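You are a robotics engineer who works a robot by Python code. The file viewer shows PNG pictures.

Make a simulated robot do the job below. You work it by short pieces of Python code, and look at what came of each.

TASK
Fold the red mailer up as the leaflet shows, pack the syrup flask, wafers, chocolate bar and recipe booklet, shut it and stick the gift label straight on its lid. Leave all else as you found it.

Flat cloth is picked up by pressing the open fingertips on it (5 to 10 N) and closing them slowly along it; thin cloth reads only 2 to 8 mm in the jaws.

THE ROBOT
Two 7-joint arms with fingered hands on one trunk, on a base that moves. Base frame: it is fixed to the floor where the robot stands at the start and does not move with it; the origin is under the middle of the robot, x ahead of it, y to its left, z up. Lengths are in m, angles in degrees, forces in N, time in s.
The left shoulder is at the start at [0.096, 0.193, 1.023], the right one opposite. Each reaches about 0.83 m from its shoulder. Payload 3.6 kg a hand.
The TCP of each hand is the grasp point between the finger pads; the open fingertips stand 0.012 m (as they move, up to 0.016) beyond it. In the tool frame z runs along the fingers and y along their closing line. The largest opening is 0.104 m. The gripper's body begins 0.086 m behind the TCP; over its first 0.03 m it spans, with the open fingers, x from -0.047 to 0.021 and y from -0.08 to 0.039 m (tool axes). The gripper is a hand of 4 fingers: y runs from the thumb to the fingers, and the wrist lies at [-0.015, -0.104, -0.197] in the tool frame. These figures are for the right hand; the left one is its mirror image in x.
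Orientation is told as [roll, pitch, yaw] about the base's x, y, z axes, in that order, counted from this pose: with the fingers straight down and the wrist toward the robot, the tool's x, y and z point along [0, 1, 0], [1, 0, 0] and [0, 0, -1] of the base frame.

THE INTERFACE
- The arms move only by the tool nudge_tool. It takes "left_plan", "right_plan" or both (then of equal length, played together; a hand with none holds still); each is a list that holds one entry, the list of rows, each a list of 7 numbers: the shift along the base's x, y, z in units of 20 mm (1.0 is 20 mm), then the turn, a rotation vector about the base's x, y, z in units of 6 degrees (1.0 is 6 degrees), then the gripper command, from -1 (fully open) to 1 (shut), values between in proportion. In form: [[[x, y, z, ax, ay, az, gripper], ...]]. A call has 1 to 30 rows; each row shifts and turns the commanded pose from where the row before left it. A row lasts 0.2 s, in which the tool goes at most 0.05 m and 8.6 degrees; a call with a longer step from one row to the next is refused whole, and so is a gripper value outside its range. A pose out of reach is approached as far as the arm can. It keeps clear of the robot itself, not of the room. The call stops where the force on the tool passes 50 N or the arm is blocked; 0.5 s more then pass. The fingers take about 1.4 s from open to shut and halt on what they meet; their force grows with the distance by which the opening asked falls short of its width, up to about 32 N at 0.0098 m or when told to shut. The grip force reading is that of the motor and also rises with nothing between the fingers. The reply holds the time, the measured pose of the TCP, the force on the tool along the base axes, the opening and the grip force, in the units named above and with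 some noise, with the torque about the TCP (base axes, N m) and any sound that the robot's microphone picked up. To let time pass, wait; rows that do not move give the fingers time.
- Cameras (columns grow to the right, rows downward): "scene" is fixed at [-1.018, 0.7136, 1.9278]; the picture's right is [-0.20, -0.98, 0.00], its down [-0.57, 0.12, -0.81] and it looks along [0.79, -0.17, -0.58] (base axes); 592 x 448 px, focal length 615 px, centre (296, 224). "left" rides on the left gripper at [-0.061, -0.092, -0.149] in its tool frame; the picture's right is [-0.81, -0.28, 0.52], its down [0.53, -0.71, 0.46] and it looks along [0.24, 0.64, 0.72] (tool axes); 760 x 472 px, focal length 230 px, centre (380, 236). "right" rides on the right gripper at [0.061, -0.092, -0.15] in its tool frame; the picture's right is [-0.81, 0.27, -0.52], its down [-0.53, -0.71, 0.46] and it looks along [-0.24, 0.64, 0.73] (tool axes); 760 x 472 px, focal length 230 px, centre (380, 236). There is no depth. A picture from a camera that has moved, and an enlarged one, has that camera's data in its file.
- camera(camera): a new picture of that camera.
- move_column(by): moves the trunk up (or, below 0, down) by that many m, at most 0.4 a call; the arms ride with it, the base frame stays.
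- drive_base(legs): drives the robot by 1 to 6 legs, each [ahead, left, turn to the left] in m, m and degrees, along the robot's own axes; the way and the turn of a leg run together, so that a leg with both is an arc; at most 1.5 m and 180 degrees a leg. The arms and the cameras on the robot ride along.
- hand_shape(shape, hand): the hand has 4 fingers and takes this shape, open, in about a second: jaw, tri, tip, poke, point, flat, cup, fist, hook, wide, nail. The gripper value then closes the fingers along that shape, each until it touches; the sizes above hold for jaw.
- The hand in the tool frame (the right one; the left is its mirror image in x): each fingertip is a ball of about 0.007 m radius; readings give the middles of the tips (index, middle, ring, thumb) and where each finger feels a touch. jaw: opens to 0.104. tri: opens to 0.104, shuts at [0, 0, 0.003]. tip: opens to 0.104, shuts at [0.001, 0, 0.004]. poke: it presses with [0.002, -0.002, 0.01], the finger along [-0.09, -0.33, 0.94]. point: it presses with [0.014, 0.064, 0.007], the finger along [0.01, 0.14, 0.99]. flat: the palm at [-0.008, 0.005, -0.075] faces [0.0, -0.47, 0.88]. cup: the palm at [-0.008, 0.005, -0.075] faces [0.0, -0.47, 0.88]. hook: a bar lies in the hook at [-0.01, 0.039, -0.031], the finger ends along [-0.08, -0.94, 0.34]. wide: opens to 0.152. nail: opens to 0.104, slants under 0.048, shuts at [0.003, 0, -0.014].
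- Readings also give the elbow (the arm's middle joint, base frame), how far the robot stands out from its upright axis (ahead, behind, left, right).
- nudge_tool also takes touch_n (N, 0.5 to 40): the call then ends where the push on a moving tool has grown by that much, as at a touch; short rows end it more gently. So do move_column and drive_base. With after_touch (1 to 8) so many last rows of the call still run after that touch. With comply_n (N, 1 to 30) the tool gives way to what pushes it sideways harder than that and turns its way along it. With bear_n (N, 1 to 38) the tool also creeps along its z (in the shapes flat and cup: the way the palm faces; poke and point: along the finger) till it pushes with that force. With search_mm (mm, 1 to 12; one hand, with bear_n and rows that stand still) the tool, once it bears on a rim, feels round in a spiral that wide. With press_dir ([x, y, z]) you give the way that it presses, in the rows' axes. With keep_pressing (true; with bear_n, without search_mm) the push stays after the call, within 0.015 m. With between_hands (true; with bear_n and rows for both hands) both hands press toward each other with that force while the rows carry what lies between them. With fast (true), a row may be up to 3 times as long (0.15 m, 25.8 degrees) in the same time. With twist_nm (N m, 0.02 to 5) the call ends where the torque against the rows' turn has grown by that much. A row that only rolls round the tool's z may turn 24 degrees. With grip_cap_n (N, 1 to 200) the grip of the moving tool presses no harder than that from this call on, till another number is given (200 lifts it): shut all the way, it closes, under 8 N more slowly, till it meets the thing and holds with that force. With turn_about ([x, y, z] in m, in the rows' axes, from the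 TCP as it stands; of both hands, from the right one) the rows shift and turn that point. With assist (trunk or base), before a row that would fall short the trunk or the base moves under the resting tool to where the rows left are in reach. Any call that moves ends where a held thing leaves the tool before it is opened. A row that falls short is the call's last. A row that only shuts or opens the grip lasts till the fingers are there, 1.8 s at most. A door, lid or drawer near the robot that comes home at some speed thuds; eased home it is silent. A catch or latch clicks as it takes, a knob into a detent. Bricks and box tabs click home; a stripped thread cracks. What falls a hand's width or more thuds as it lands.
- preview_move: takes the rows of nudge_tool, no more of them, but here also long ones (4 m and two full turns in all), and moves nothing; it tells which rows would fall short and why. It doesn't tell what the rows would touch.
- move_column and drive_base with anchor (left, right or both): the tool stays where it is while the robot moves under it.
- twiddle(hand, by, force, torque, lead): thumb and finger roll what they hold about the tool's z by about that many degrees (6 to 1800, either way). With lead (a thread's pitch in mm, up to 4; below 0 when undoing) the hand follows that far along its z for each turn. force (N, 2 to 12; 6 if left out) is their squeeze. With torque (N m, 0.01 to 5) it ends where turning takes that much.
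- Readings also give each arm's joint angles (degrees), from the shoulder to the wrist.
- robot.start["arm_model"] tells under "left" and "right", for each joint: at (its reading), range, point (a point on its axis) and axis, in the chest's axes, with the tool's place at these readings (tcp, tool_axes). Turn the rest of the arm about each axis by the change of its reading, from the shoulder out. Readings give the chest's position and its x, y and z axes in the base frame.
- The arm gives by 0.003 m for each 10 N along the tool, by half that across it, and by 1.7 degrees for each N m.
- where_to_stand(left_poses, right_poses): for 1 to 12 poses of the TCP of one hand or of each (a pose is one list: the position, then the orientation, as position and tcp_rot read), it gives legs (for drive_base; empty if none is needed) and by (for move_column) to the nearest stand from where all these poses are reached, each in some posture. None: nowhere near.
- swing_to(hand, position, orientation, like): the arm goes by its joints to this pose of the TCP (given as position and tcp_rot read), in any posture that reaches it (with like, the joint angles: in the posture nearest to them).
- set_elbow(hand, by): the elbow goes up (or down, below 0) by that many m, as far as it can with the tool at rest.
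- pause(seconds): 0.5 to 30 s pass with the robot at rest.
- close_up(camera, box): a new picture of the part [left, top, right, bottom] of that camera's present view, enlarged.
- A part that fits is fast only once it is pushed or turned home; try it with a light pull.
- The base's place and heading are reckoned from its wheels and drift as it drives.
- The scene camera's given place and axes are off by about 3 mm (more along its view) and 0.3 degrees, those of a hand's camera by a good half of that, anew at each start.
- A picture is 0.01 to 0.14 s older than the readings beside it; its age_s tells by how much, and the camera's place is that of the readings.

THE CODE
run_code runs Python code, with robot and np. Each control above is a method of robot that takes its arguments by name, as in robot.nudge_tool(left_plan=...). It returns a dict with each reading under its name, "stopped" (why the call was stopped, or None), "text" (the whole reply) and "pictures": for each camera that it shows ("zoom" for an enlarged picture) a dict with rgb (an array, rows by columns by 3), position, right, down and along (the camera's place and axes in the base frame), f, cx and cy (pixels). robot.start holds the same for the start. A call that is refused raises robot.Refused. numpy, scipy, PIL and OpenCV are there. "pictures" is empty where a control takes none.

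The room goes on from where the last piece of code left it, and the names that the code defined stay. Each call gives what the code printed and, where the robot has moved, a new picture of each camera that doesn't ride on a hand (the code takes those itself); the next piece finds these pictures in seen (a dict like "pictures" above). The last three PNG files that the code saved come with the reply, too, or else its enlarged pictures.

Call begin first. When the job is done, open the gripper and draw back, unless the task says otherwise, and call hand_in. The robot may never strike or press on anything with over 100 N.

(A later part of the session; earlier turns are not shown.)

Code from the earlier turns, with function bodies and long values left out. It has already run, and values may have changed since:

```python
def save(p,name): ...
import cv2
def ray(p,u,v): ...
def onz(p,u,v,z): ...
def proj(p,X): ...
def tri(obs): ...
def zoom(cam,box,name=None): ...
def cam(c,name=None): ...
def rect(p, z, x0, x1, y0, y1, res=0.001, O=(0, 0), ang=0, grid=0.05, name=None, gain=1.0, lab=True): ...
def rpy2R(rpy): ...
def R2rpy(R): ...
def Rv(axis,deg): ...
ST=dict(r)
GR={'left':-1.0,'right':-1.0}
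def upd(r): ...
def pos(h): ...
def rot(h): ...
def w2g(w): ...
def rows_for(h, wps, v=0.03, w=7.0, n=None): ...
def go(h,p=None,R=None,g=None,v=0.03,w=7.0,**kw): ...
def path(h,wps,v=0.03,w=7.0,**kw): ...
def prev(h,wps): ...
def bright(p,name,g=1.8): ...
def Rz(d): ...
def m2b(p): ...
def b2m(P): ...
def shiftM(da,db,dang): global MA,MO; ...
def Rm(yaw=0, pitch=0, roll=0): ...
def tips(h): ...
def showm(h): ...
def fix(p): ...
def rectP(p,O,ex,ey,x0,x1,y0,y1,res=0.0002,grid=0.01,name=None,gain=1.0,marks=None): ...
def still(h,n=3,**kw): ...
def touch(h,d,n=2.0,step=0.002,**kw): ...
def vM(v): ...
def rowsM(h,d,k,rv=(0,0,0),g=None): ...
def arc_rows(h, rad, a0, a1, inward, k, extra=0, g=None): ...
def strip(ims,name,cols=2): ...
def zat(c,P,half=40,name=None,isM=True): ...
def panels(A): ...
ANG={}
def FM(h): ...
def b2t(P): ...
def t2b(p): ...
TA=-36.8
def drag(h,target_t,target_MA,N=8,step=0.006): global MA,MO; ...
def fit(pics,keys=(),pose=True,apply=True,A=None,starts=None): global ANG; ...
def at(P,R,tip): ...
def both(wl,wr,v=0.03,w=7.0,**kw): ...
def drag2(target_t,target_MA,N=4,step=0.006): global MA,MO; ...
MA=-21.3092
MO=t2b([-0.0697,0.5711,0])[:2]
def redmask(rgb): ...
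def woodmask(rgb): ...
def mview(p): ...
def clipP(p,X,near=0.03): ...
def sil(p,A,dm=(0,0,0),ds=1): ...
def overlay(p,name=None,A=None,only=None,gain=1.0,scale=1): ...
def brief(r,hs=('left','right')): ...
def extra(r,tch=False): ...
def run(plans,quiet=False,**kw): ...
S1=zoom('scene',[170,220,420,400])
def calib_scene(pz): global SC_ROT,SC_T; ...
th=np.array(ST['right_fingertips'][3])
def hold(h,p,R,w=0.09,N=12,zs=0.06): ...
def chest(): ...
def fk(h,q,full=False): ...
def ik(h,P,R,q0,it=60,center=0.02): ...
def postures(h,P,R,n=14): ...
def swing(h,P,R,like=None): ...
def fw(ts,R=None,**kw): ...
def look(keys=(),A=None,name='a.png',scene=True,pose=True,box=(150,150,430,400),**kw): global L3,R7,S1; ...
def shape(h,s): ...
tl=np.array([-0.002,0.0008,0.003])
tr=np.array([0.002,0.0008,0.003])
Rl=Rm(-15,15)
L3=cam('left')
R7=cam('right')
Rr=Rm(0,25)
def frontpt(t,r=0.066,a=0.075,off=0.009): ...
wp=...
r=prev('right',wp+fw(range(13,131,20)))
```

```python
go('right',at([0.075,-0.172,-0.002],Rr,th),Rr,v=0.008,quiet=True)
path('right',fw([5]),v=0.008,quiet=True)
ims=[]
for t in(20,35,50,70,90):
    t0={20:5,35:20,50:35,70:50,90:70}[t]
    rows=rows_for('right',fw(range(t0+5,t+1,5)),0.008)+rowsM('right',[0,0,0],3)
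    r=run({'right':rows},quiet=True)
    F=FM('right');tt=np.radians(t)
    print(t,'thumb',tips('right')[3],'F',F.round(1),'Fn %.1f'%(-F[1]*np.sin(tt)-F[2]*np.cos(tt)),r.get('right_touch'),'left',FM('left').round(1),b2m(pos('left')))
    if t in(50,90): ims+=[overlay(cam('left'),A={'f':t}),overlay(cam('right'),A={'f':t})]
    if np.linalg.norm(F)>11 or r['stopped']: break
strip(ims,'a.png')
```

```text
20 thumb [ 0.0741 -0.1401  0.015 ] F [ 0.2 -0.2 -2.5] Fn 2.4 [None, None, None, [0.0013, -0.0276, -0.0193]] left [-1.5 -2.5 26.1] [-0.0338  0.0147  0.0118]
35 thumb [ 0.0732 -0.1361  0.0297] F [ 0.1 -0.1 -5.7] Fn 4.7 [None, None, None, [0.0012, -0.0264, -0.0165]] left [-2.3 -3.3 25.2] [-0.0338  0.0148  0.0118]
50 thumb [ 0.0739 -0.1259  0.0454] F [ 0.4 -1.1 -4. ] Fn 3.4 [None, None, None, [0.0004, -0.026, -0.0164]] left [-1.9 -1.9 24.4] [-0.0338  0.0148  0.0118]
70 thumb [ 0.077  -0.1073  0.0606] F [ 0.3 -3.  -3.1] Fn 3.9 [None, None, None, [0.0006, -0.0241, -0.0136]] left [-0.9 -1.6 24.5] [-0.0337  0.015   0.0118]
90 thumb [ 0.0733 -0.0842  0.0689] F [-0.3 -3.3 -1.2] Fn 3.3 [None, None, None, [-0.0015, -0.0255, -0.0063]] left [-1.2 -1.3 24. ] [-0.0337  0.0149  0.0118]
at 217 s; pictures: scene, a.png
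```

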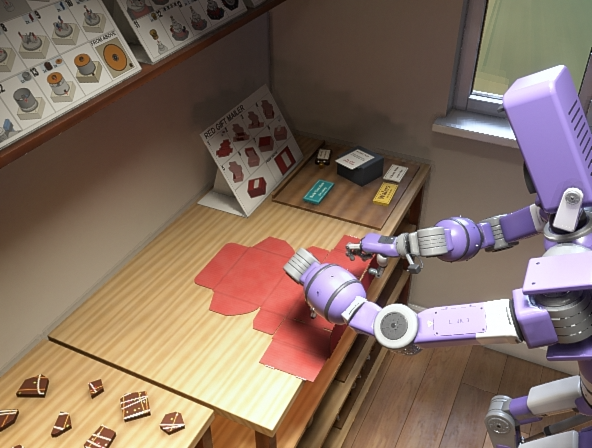

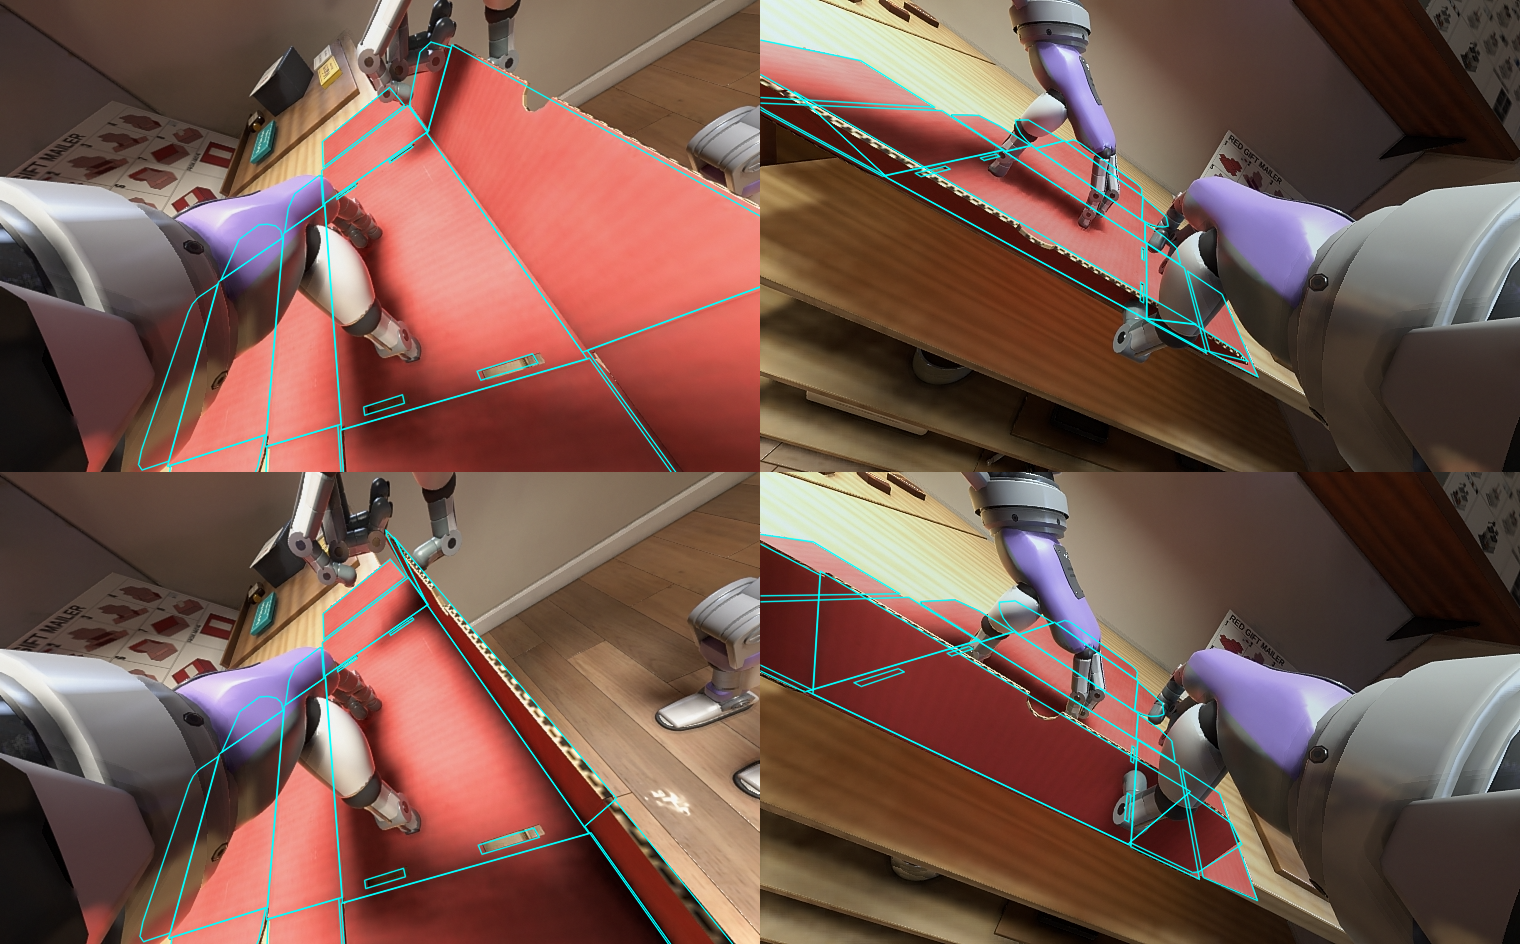

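```python
rows=rows_for('right',fw(range(95,121,5),off=0.0105),0.008)+rowsM('right',[0,0,0],5)
r=run({'right':rows})
i1=overlay(cam('left'),A={'f':120});i2=overlay(cam('right'),A={'f':120})
path('right',fw(range(115,59,-5),off=0.0105),v=0.008,quiet=True);still('right',3)
L3=cam('left');R7=cam('right');S1=fix(zoom('scene',(250,220,430,400)))
for f0 in (85,): fit([L3,R7,S1],keys=['f'],A={'f':f0},pose=False)
strip([i1,i2,overlay(L3),overlay(R7)],'a.png')
```

```text
t=219.6 stopped=None
 right M=[ 0.075  -0.0182  0.0616] rpy=[0.1, -24.8, 53.2] FM=[ 0.1 -3.8  0.6] w=0.0451 gf=0.1
 left_touch: [[-0.0095, 0.0554, 0.0105], [0.0081, 0.0515, 0.0107], -, [-0.0037, -0.0605, 0.0089]] | right_touch: [-, -, -, [-0.0025, -0.025, -0.0072]]
t=223.3 stopped=None
 right M=[ 0.0777 -0.0842  0.052 ] rpy=[0.0, -25.1, 53.7] FM=[ 0.1  0.1 -0.1] w=0.0463 gf=0.1
 left_touch: [[-0.009, 0.0544, 0.0104], [0.0074, 0.0522, 0.0111], -, [-0.0026, -0.0598, 0.0096]] | right_touch: [-, [-0.0097, -0.0028, -0.0287], -, -]
fit [0 0 0] {'f': np.float64(73.6)} -0.898
at 223 s; pictures: scene, a.png
```

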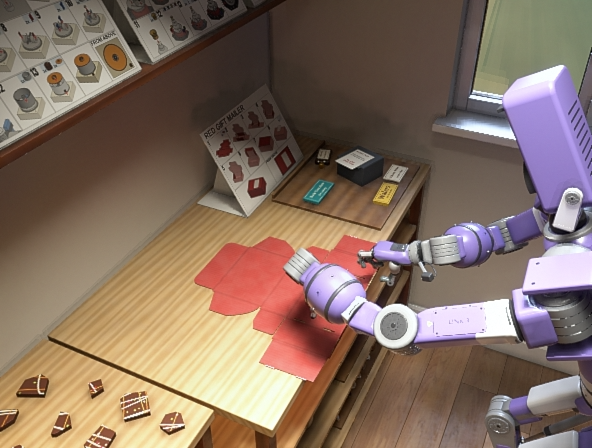

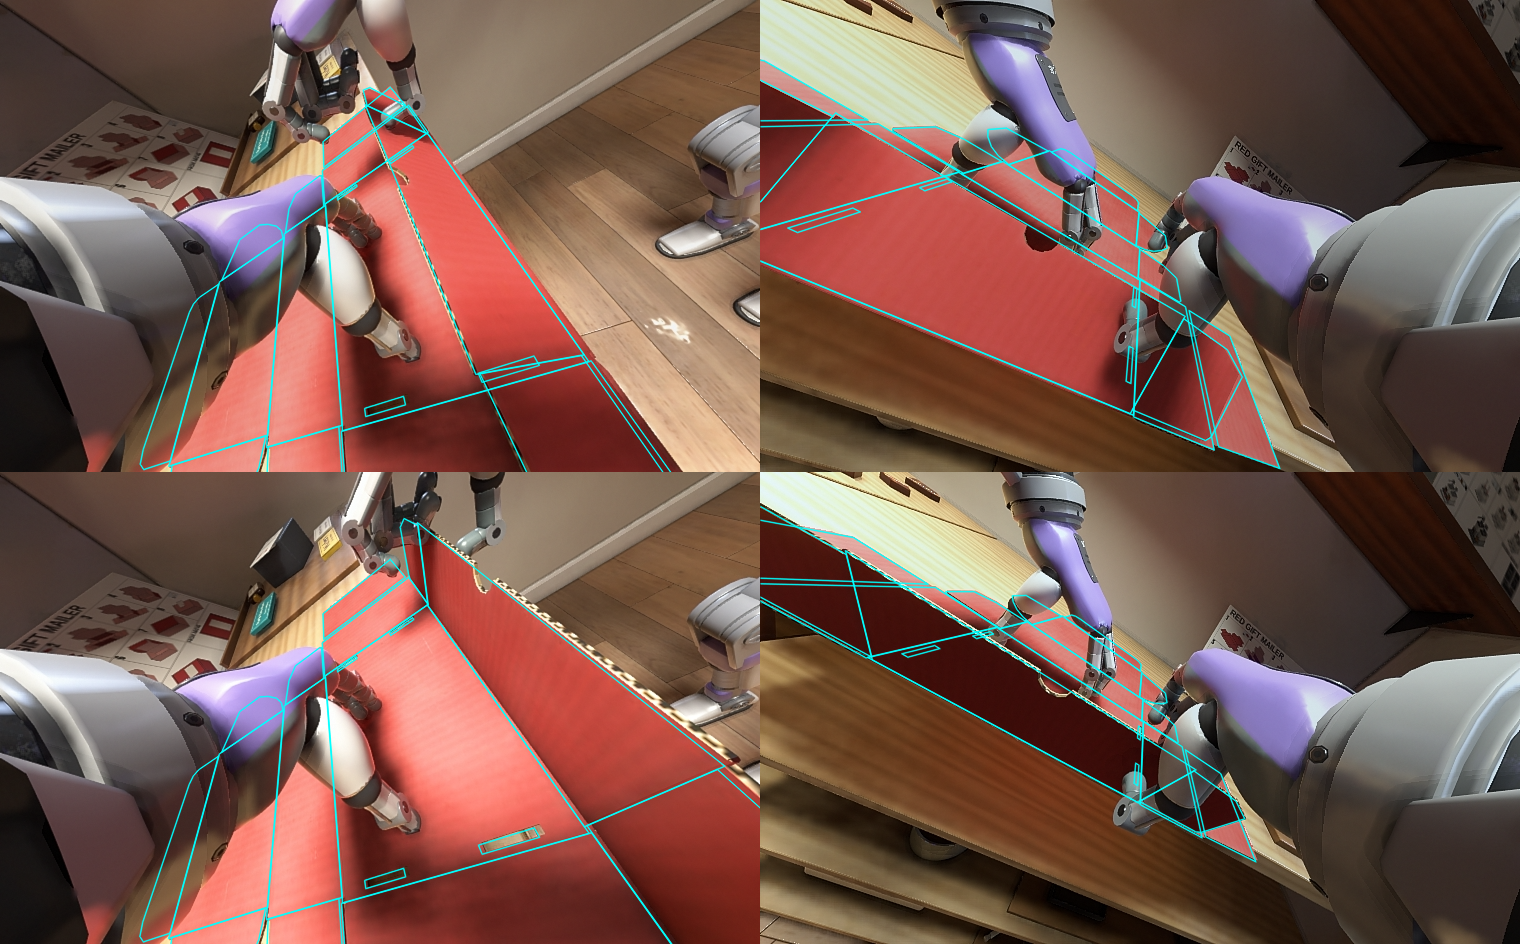

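```python
go('right',pos('right')+vM([0,0.002,0.012]),v=0.008,quiet=True);still('right',3)
L3=cam('left');R7=cam('right');fit([L3,R7],keys=['f'],pose=False)
go('left',pos('left')+[0,0,0.02],g=w2g(0.1),quiet=True)
hold('left',[-0.035,0.04],Rm(-85),0.09,22,zs=0.03)
L3=cam('left');R7=cam('right');fit([L3,R7],keys=['f'])
path('right',fw(range(75,141,5),off=0.0105),v=0.008,quiet=True);still('right',6)
i1=overlay(cam('left'),A={'f':140});i2=overlay(cam('right'),A={'f':140})
path('right',fw(range(135,89,-5),off=0.0105),v=0.008,quiet=True)
path('right',[(at(frontpt(85,r=0.074,off=0.014),Rr,th),Rr,None),(at(frontpt(83,r=0.10,off=0.018),Rr,th),Rr,None)],v=0.008,quiet=True);still('right',3)
L3=cam('left');R7=cam('right');fit([L3,R7],keys=['f'],A={'f':88},pose=False)
strip([i1,i2,overlay(L3),overlay(R7)],'a.png')
```

```text
t=224.8 stopped=None
 right M=[ 0.0758 -0.0822  0.0634] rpy=[0.1, -25.2, 53.7] FM=[ 0.1 -0.6  0.6] w=0.0463 gf=0.1
 left_touch: [[-0.0096, 0.0554, 0.0103], [0.0077, 0.0515, 0.0107], -, [-0.003, -0.0604, 0.0082]]
fit [0 0 0] {'f': np.float64(73.7)} -0.893
t=229.4 stopped=None
 left M=[-0.0343  0.0403  0.0149] rpy=[0.5, -1.3, -31.5] FM=[-4.2 -6.6 23.1] w=0.0905 gf=0.0
 left_touch: [-, [0.0081, 0.0508, 0.0125], -, [-0.0019, -0.0549, 0.0087]]
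fit [0.0003 0.0006 0.1665] {'f': np.float64(73.1)} -0.906
t=234.6 stopped=None
 right M=[ 0.0763 -0.0001  0.0519] rpy=[-0.2, -24.6, 53.3] FM=[ 2.7 -8.8  3. ] w=0.0447 gf=0.1
 left_touch: [-, [0.008, 0.0556, 0.0113], -, [-0.003, -0.059, 0.0092]] | right_touch: [-, -, -, [-0.0025, -0.0262, -0.0055]]
t=239.3 stopped=None
 right M=[ 0.0753 -0.0722  0.0973] rpy=[0.4, -24.9, 53.0] FM=[0.4 0.  0. ] w=0.0461 gf=0.0
 left_touch: [-, [0.0081, 0.0534, 0.0123], -, [-0.0031, -0.0605, 0.0086]]
fit [0 0 0] {'f': np.float64(101.7)} -0.902
at 239 s; pictures: scene, a.png
```

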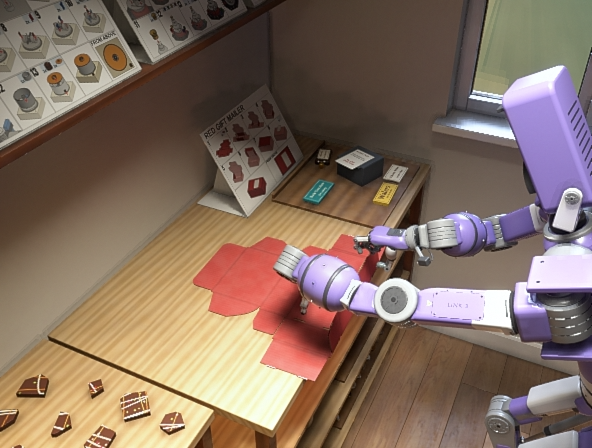

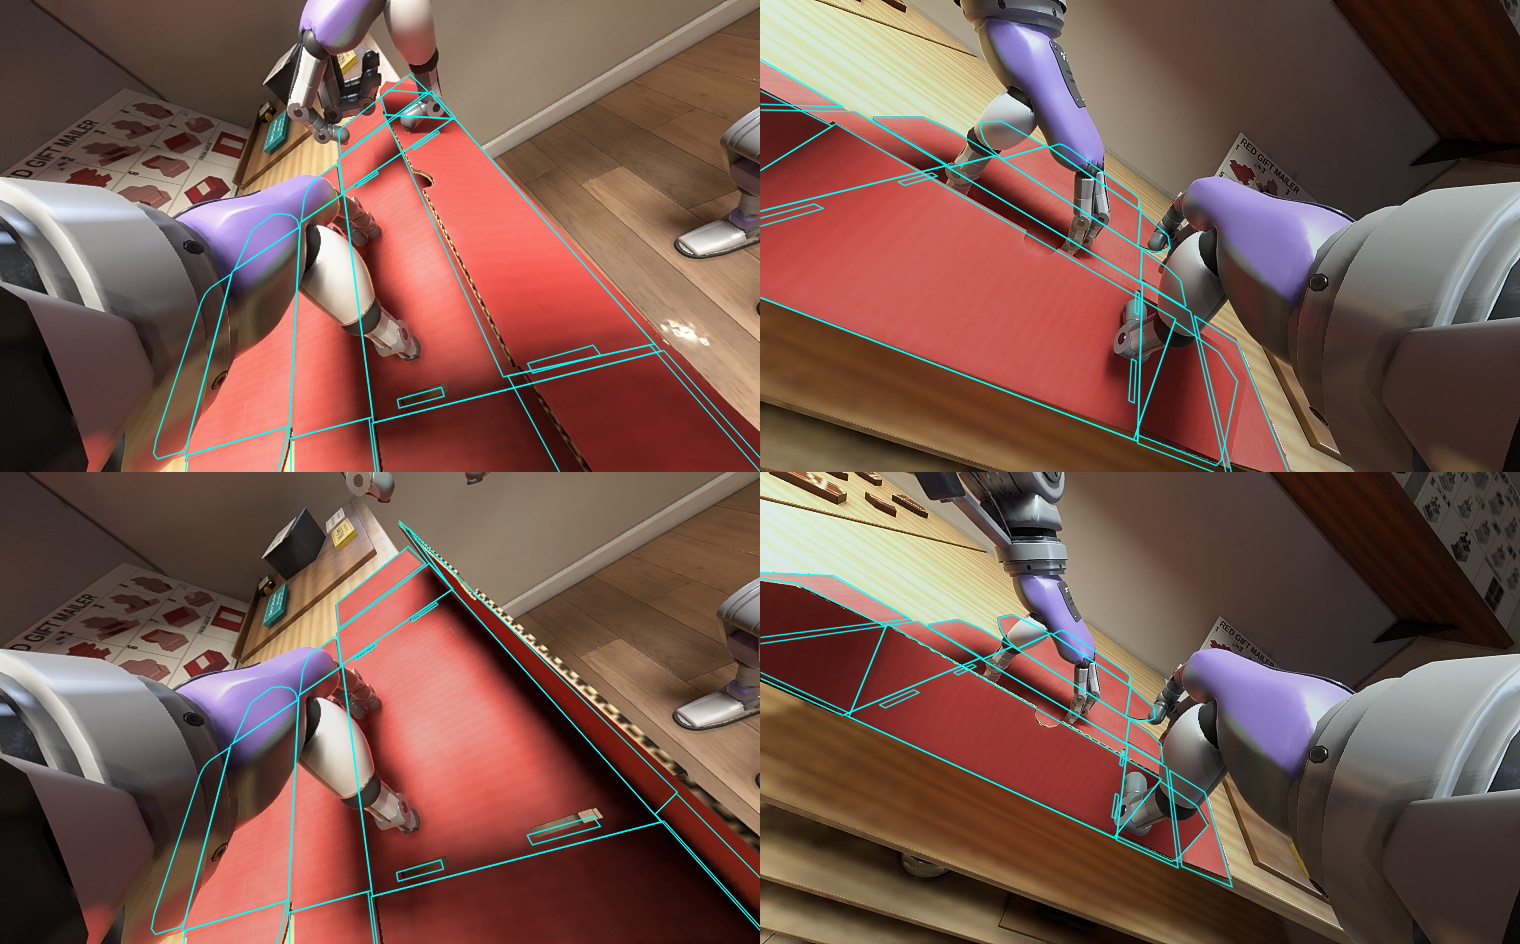

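```python
go('right',m2b([0.2,-0.05,0.17]),Rm(20,0),quiet=True)
go('left',pos('left')+[0,0,0.02],g=w2g(0.1),quiet=True)
go('left',m2b([-0.06,0.04,0.12]),quiet=True)
go('left',m2b([-0.22,-0.03,0.17]),Rm(-25,0),quiet=True)
look(['f'],scene=False)
upd(robot.pause(seconds=10))
look(['f'],scene=False)
```

```text
fit [0.002  0.0027 1.1534] {'f': np.float64(117.8)} -0.936
T [-0.0997  0.3997 -0.    ] 1.6
fit [0.0001 0.     0.0507] {'f': np.float64(133.6)} -0.935
T [-0.0996  0.3997 -0.    ] 1.6
at 256 s; pictures: scene, a.png
```

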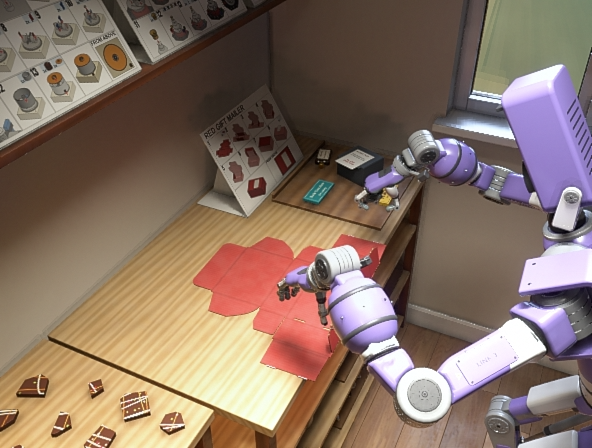

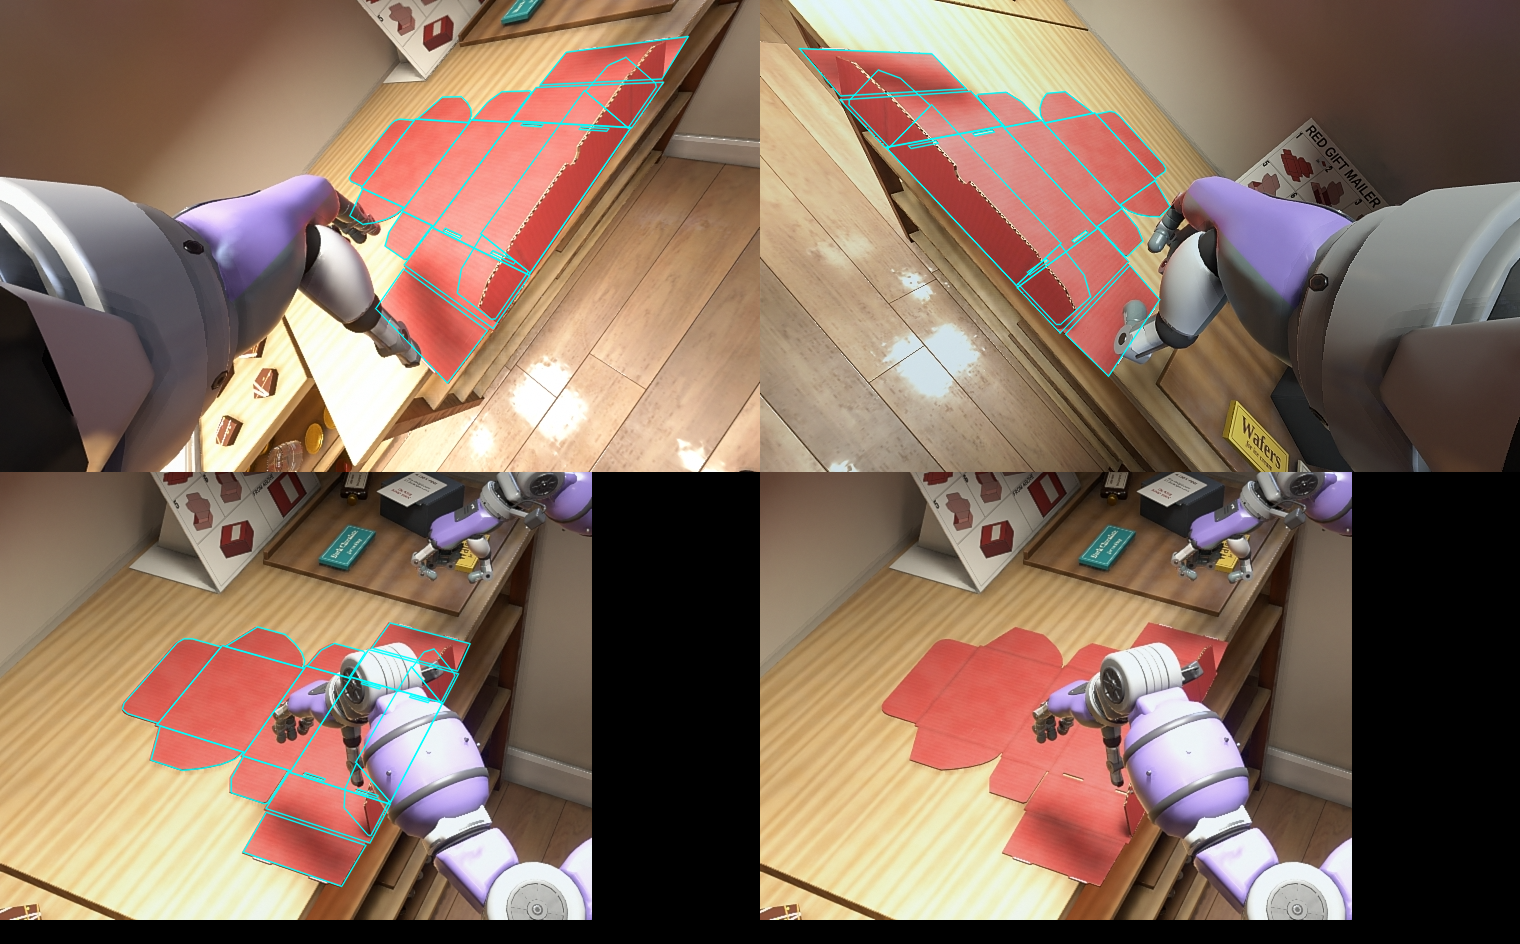

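```python
z1=zoom('left',[550,130,630,180]);z2=zoom('right',[165,150,245,200])
ims=[]
for z in(z1,z2):
    im=np.asarray(z['rgb']).astype(np.uint8).copy()
    for f in(85,90,95,100,105):
        P=panels({'f':f})['f'][2:];uv=proj(z,np.array([m2b(q) for q in P]))
        cv2.line(im,tuple(uv[0].astype(int)),tuple(uv[1].astype(int)),(0,255,255) if f!=90 else (0,255,0),1)
    ims.append(im)
strip(ims,'a.png')
```

```text
at 256 s; pictures: a.png
```

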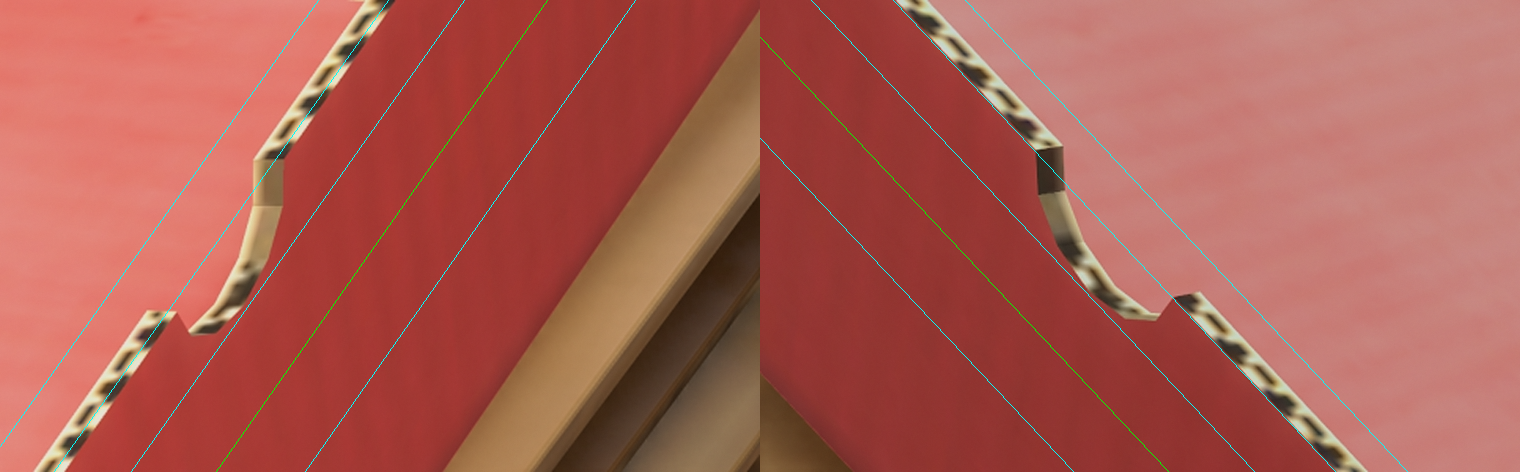

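```python
ANG['f']=100.5
Sx=fix(cam('scene'))
for uv in[(0,166),(140,88),(283,2)]:
    o,d=ray(Sx,*uv);o=b2t(o);d=Rz(-TA)@d
    print([ (o+d*(n-o[1])/d[1]).round(2) for n in(0.70,0.75,0.80)])
both([(m2b([-0.24,-0.14,0.17]),Rm(-25,0),None)],[(m2b([0.2,-0.14,0.19]),Rm(10,0),None)],quiet=True)
r=upd(robot.drive_base(legs=[[0.165,0.0,0]]));print(r['robot x, y, heading'],b2m([*r['robot x, y, heading'][:2],0.8]))
shape('right','hook');shape('left','poke');still('right',3,quiet=True)
print(ST['right_fingertips'])
look([],scene=False);calib_scene(zoom('scene',[150,150,430,400]))
z=zat('scene',b2m(pos('right'))+[0,0,0.03],50);Rr=rot('right')
rectP(z,pos('right')+Rr[:,0]*0.005,Rr[:,1],-Rr[:,2],-0.12,0.12,-0.03,0.15,res=0.0003,name='b.png');
```

```text
[array([-0.72,  0.7 ,  0.66]), array([-0.68,  0.75,  0.63]), array([-0.64,  0.8 ,  0.6 ])]
[array([-0.38,  0.7 ,  0.65]), array([-0.32,  0.75,  0.62]), array([-0.26,  0.8 ,  0.59])]
[array([0.23, 0.7 , 0.65]), array([0.33, 0.75, 0.62]), array([0.43, 0.8 , 0.59])]
[-0.108, 0.0199, 54.5] [-0.0116 -0.4483  0.    ]
[[0.0081, 0.0328, -0.0178], [-0.0113, 0.0367, -0.0106], [-0.0287, 0.0312, -0.0151], [0.0507, 0.0485, -0.0418]]
fit [-0.002  -0.0028  0.0119] {} -0.931
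T [-0.1016  0.3969 -0.    ] 1.6
fit [0.0024 0.0036 0.0618] {} -0.706
0.5676027000810889 [-0.0017  0.0052  0.    ]
at 265 s; pictures: scene, a.png, b.png
```

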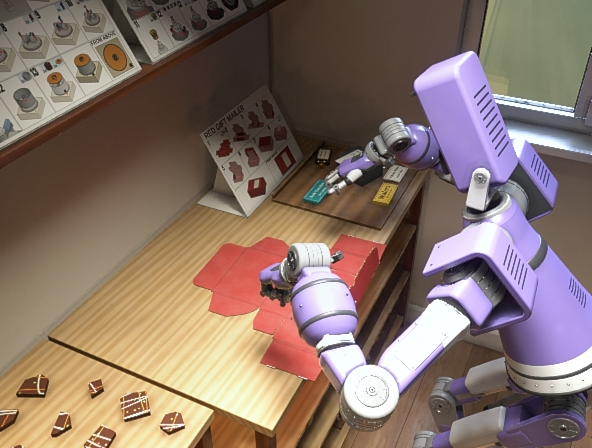

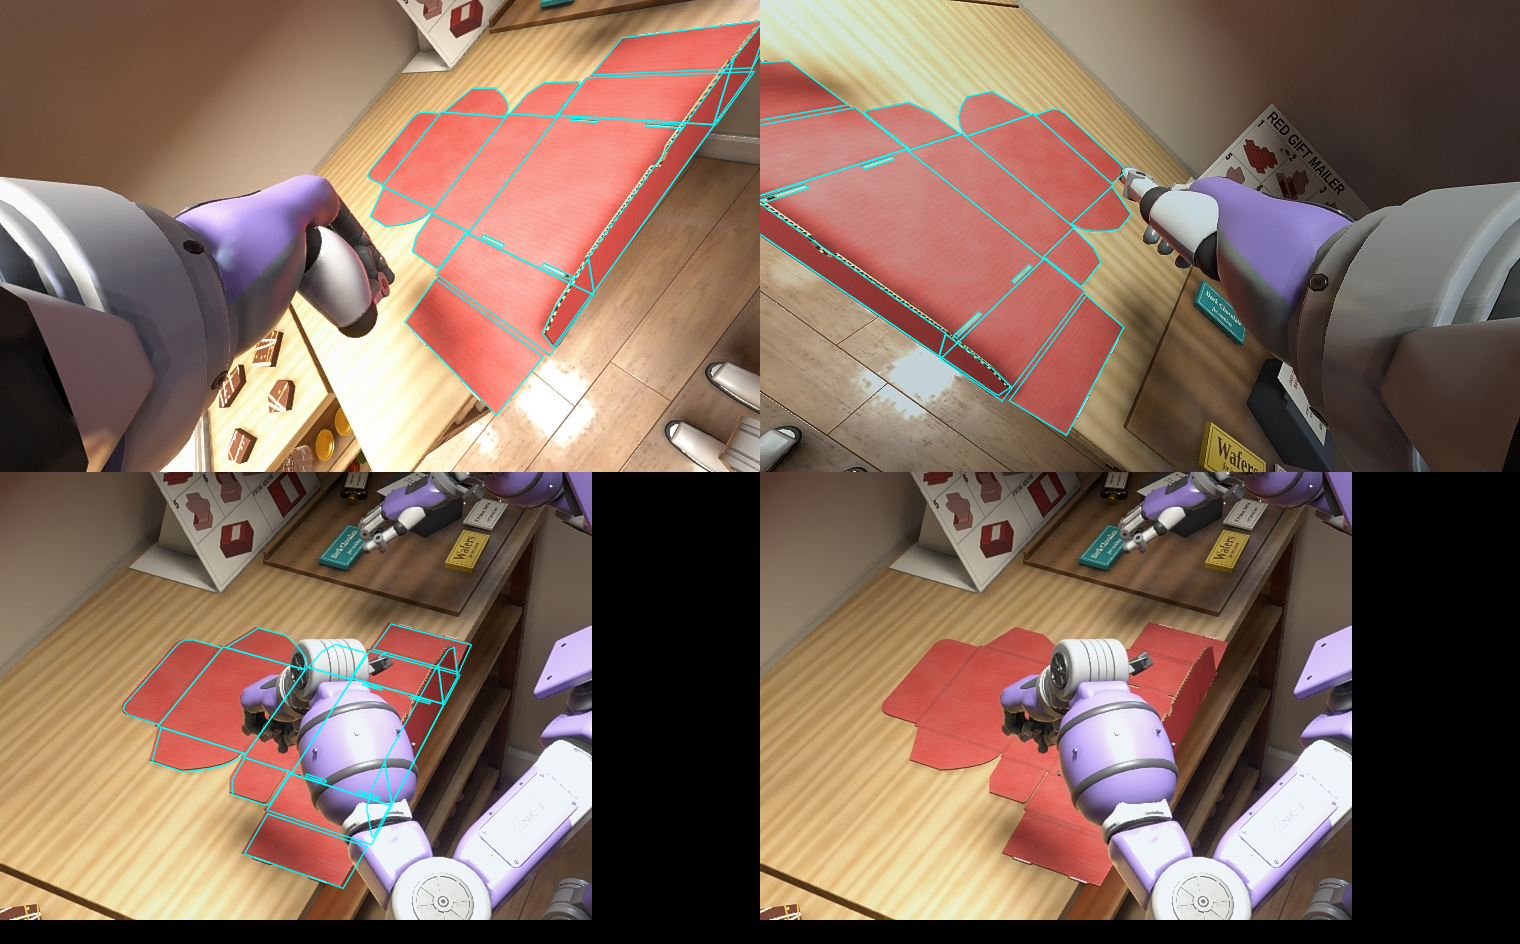

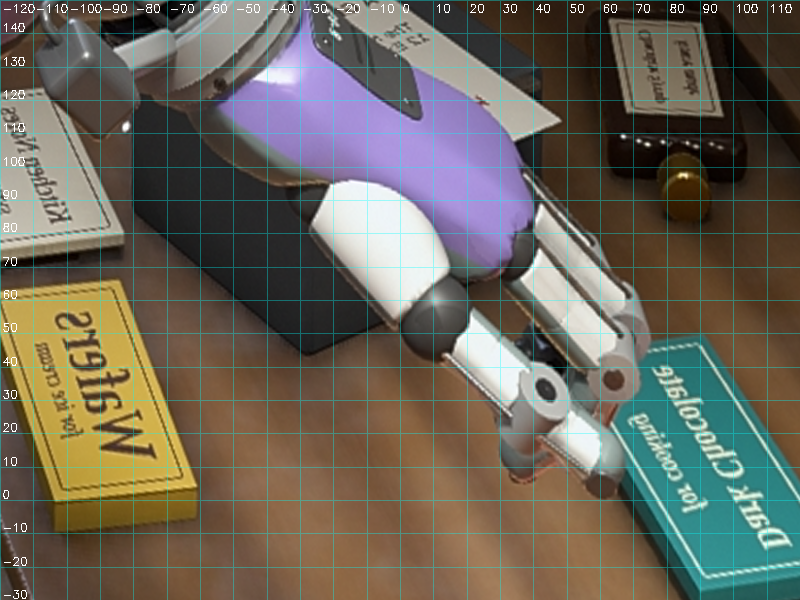

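```python
hk=np.array([-0.0113,0.0367,-0.0106])
for z,pt in((0.02,0),(0.02,10),(0.1,10)):
    Rr=Rm(0,pt);print(z,pt);postures('right',at([0.03,0.395,z],Rr,hk),Rr,n=1)
Rl=Rm(-20,0);postures('left',at([-0.22,-0.064,0.008],Rl,tl),Rl,n=1)
rect(L3,0.801,-0.34,-0.1,-0.12,0.0,res=0.0003,O=MO,ang=MA,grid=0.02,name='a.png');
print(b2m(fk('right',ST['right_joint angles'],True)[2][1]))
```

```text
0.02 0
from now [102.  -5. -72.  22.  42. -49.  35.] 0.0772 18 elbow [ 0.13 -0.07  0.25]
0.02 10
from now [103.  -4. -92.  22.  48. -36.  49.] 0.0513 19 elbow [ 0.14 -0.07  0.25]
0.1 10
from now [109.  -5. -75.  22.  43. -45.  38.] 0.0267 18 elbow [ 0.13 -0.07  0.28]
from now [ 44.  78. -43. 141.  32. -55.  50.] 0.0 3 elbow [-0.5  -0.32  0.26]
[ 0.1835 -0.3705  0.3394]
at 265 s; pictures: a.png
```

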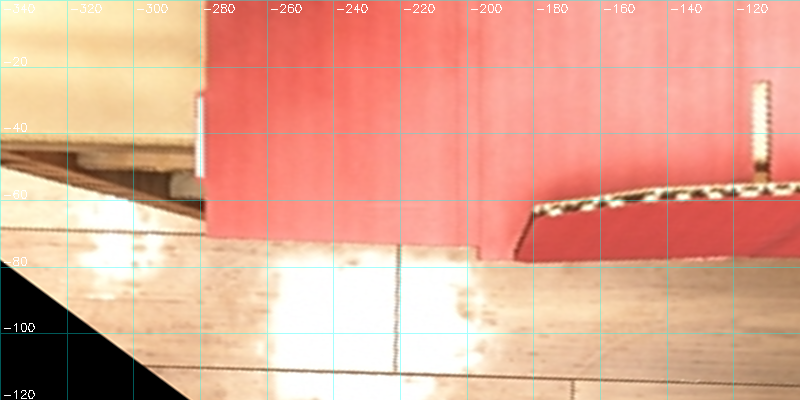

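```python
def resync(keys=()):
    global L3,R7
    L3=cam('left');R7=cam('right');fit([L3,R7],keys=keys);calib_scene(zoom('scene',[150,150,430,400]))
r=upd(robot.drive_base(legs=[[0.025,0.0,0],[0,0,22]]));brief(r);print(r['robot x, y, heading'],b2m([*r['robot x, y, heading'][:2],0.8]))
both([(m2b([-0.26,-0.02,0.17]),Rm(-30,0),None)],[(m2b([0.18,0.10,0.19]),Rm(30,0),None)],quiet=True)
look([],scene=False);calib_scene(zoom('scene',[150,150,430,400]))
for z,pt in((0.02,0),(0.02,10),(0.1,10)):
    Rr=Rm(0,pt);print(z,pt);postures('right',at([0.03,0.395,z],Rr,hk),Rr,n=1)
Rl=Rm(-45,10);postures('left',at([-0.22,-0.064,0.008],Rl,tl),Rl,n=1)
```

```text
t=266.6 stopped=None
 left M=[-0.3986 -0.0723  0.1714] rpy=[-0.1, 0.5, 52.1] FM=[-0.1  0.4 -0.5] w=0.0 gf=0.1
 right M=[0.01   0.0961 0.1912] rpy=[-0.3, 0.0, 87.4] FM=[0.5 0.2 0.5] w=0.04 gf=0.0
[-0.0914, 0.0397, 76.6] [-0.0075 -0.4198  0.    ]
fit [-0.0007  0.0003  0.4603] {} -0.93
T [-0.1023  0.3971 -0.    ] 2.1
fit [ 0.0004  0.     -0.5527] {} -0.724
1.1202952286533514 [0.0016 0.0039 0.    ]
0.02 0
from now [ 86.  28. -39.  56.  26. -65.  36.] 0.0 50 elbow [ 0.17 -0.    0.19]
0.02 10
from now [ 77.  29. -35.  66.  15. -60.  43.] 0.0 52 elbow [ 0.19 -0.02  0.16]
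0.1 10
from now [ 85.  34. -38.  73.  21. -70.  42.] 0.0 45 elbow [ 0.2 -0.   0.2]
from now [ 59.  53. -49. 126.  64. -51. -11.] 0.0 18 elbow [-0.48 -0.4   0.16]
at 268 s; pictures: scene, a.png
```

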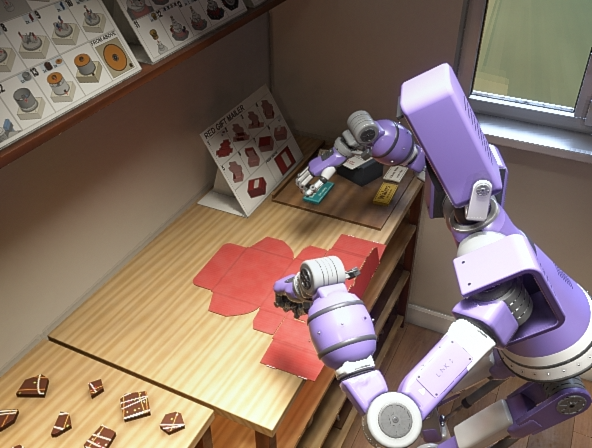

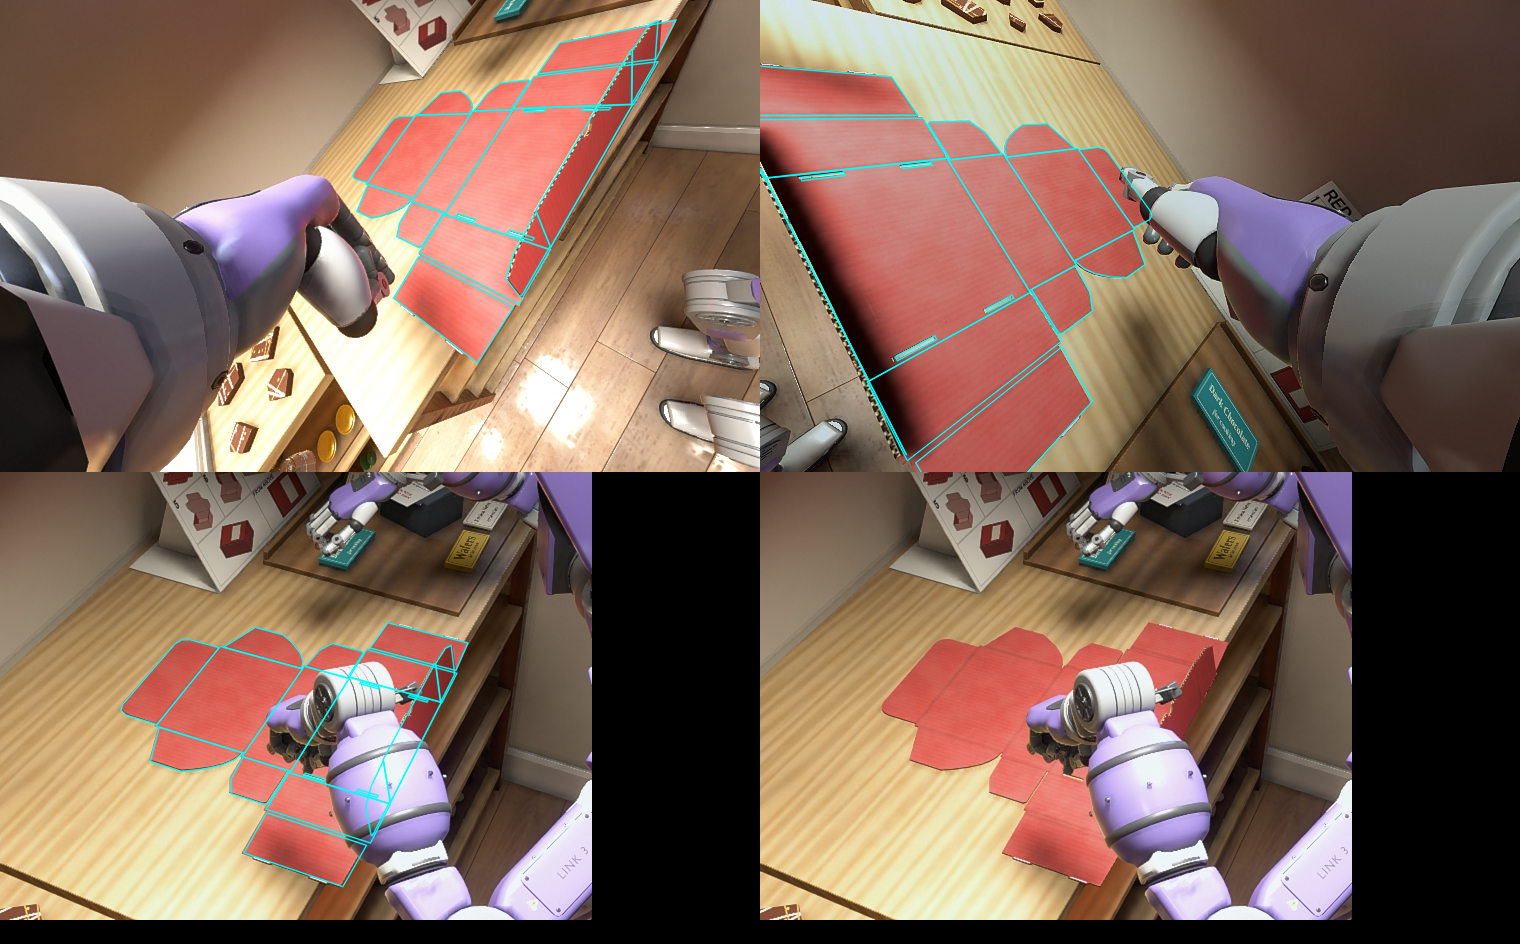

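```python
Rr=Rm(0,5)
path('right',[(at([0.02,0.39,0.12],Rr,hk),Rr,None),(at([0.02,0.397,0.03],Rr,hk),Rr,None)])
go('right',at([0.02,0.397,0.013],Rr,hk),v=0.005);showm('right')
cl=np.array([-0.004,0.002,0.0108]);cr=np.array([0.004,0.002,0.0108])
Rl=Rm(-45,12)
path('left',[(at([-0.245,-0.064,0.06],Rl,cl),Rl,None),(at([-0.245,-0.064,0.012],Rl,cl),Rl,None)],quiet=True)
go('left',at([-0.245,-0.064,0.005],Rl,cl),v=0.003,quiet=True)
ims=[]
for i in range(4):
    run({'left':rowsM('left',[0,0,-0.0015],2)+rowsM('left',[0,0,0],3)},quiet=True)
    print(b2m(pos('left')+rot('left')@cl),FM('left').round(1),FM('right').round(1),ST.get('left_touch'))
    ims.append(overlay(fix(zoom('scene',[100,190,330,360]))))
strip(ims,'a.png')
R7=cam('right');overlay(R7,'b.png');
```

```text
t=271.8 stopped=None
 right M=[0.0092 0.3614 0.015 ] rpy=[-0.3, -5.0, 55.5] FM=[-0.2  0.2 -0.1] w=0.04 gf=0.0
t=273.1 stopped=None
 right M=[0.0084 0.3601 0.0001] rpy=[-0.3, -4.8, 55.4] FM=[-0.2 -0.5 -0.6] w=0.04 gf=0.1
right M pos [0.0084 0.3601 0.0001] tips
 [[ 0.0002  0.3913  0.0205]
 [ 0.0196  0.3958  0.0138]
 [ 0.037   0.3899  0.0179]
 [-0.0426  0.4048  0.0455]]
[-0.244  -0.0643  0.0029] [ 0.4 -0.3  0.6] [ 0.4 -0.2  0.4] [None, [0.0081, 0.054, 0.0117], None, [-0.0017, -0.0582, 0.0094]]
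[-0.2443 -0.062   0.0024] [-0.6  1.2  2. ] [0.5 0.3 0.4] [[-0.0052, 0.0034, 0.0107], None, None, None]
[-0.2435 -0.0621  0.003 ] [-1.6 -0.9  5.4] [-0.2  0.7  0. ] [[-0.0053, 0.0032, 0.0111], None, None, None]
[-0.2425 -0.0626  0.0025] [-0.8 -1.1  7.9] [ 0.5  0.6 -0.5] [[-0.0057, 0.0033, 0.0102], None, None, None]
at 281 s; pictures: scene, a.png, b.png
```

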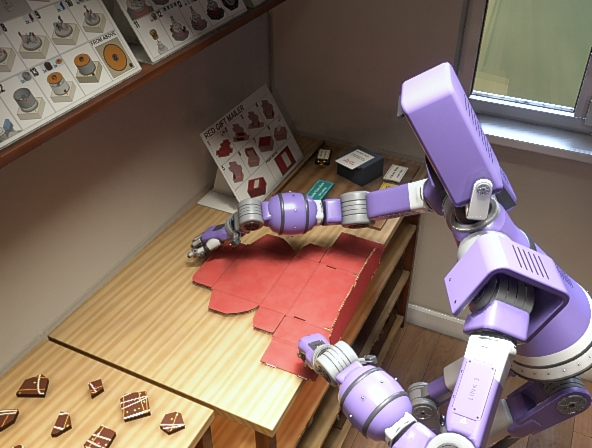

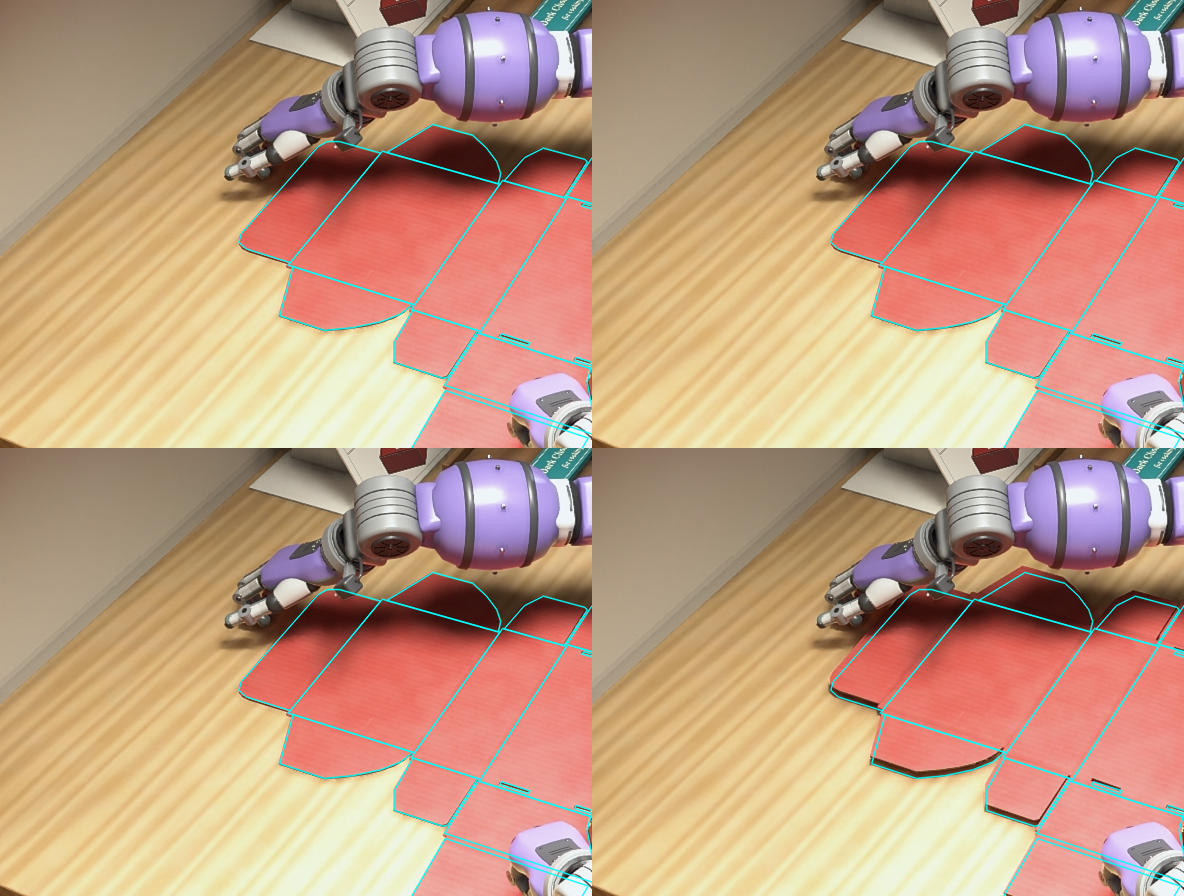

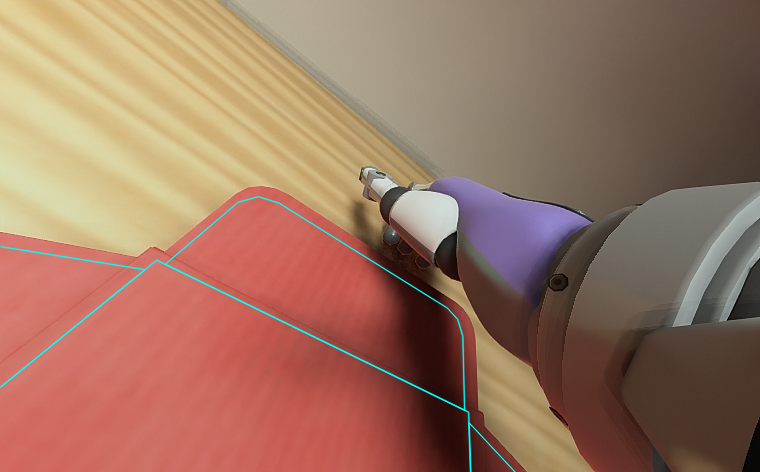

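```python
def edge_z(p,a=-0.06,b=0.374):
    zs=np.arange(0,0.09,0.0005);uv=proj(p,np.array([m2b([a,b,z]) for z in zs])).astype(int);m=redmask(p['rgb'])
    ok=[m[v,u] for u,v in uv];i=ok.index(False);return zs[i]
for i in range(6):
    R7=cam('right');ez=edge_z(R7);print(ez,FM('left').round(1),FM('right').round(1),b2m(pos('left')+rot('left')@cl))
    if ez>0.033: break
    run({'left':rowsM('left',[0,0,-0.0006],2)+rowsM('left',[0,0,0],3)},quiet=True)
strip([overlay(R7),zoom('scene',[150,190,300,320])['rgb']],'a.png')
```

```text
0.0155 [-0.8 -1.1  7.9] [ 0.5  0.6 -0.5] [-0.2425 -0.0626  0.0025]
0.006500000000000001 [-2.2 -2.   9. ] [-0.3  0.5 -0.6] [-0.2426 -0.0627  0.0027]
0.037 [-2.1 -1.1  9. ] [0.2 0.  0.9] [-0.244  -0.0631  0.0004]
at 283 s; pictures: scene, a.png
```

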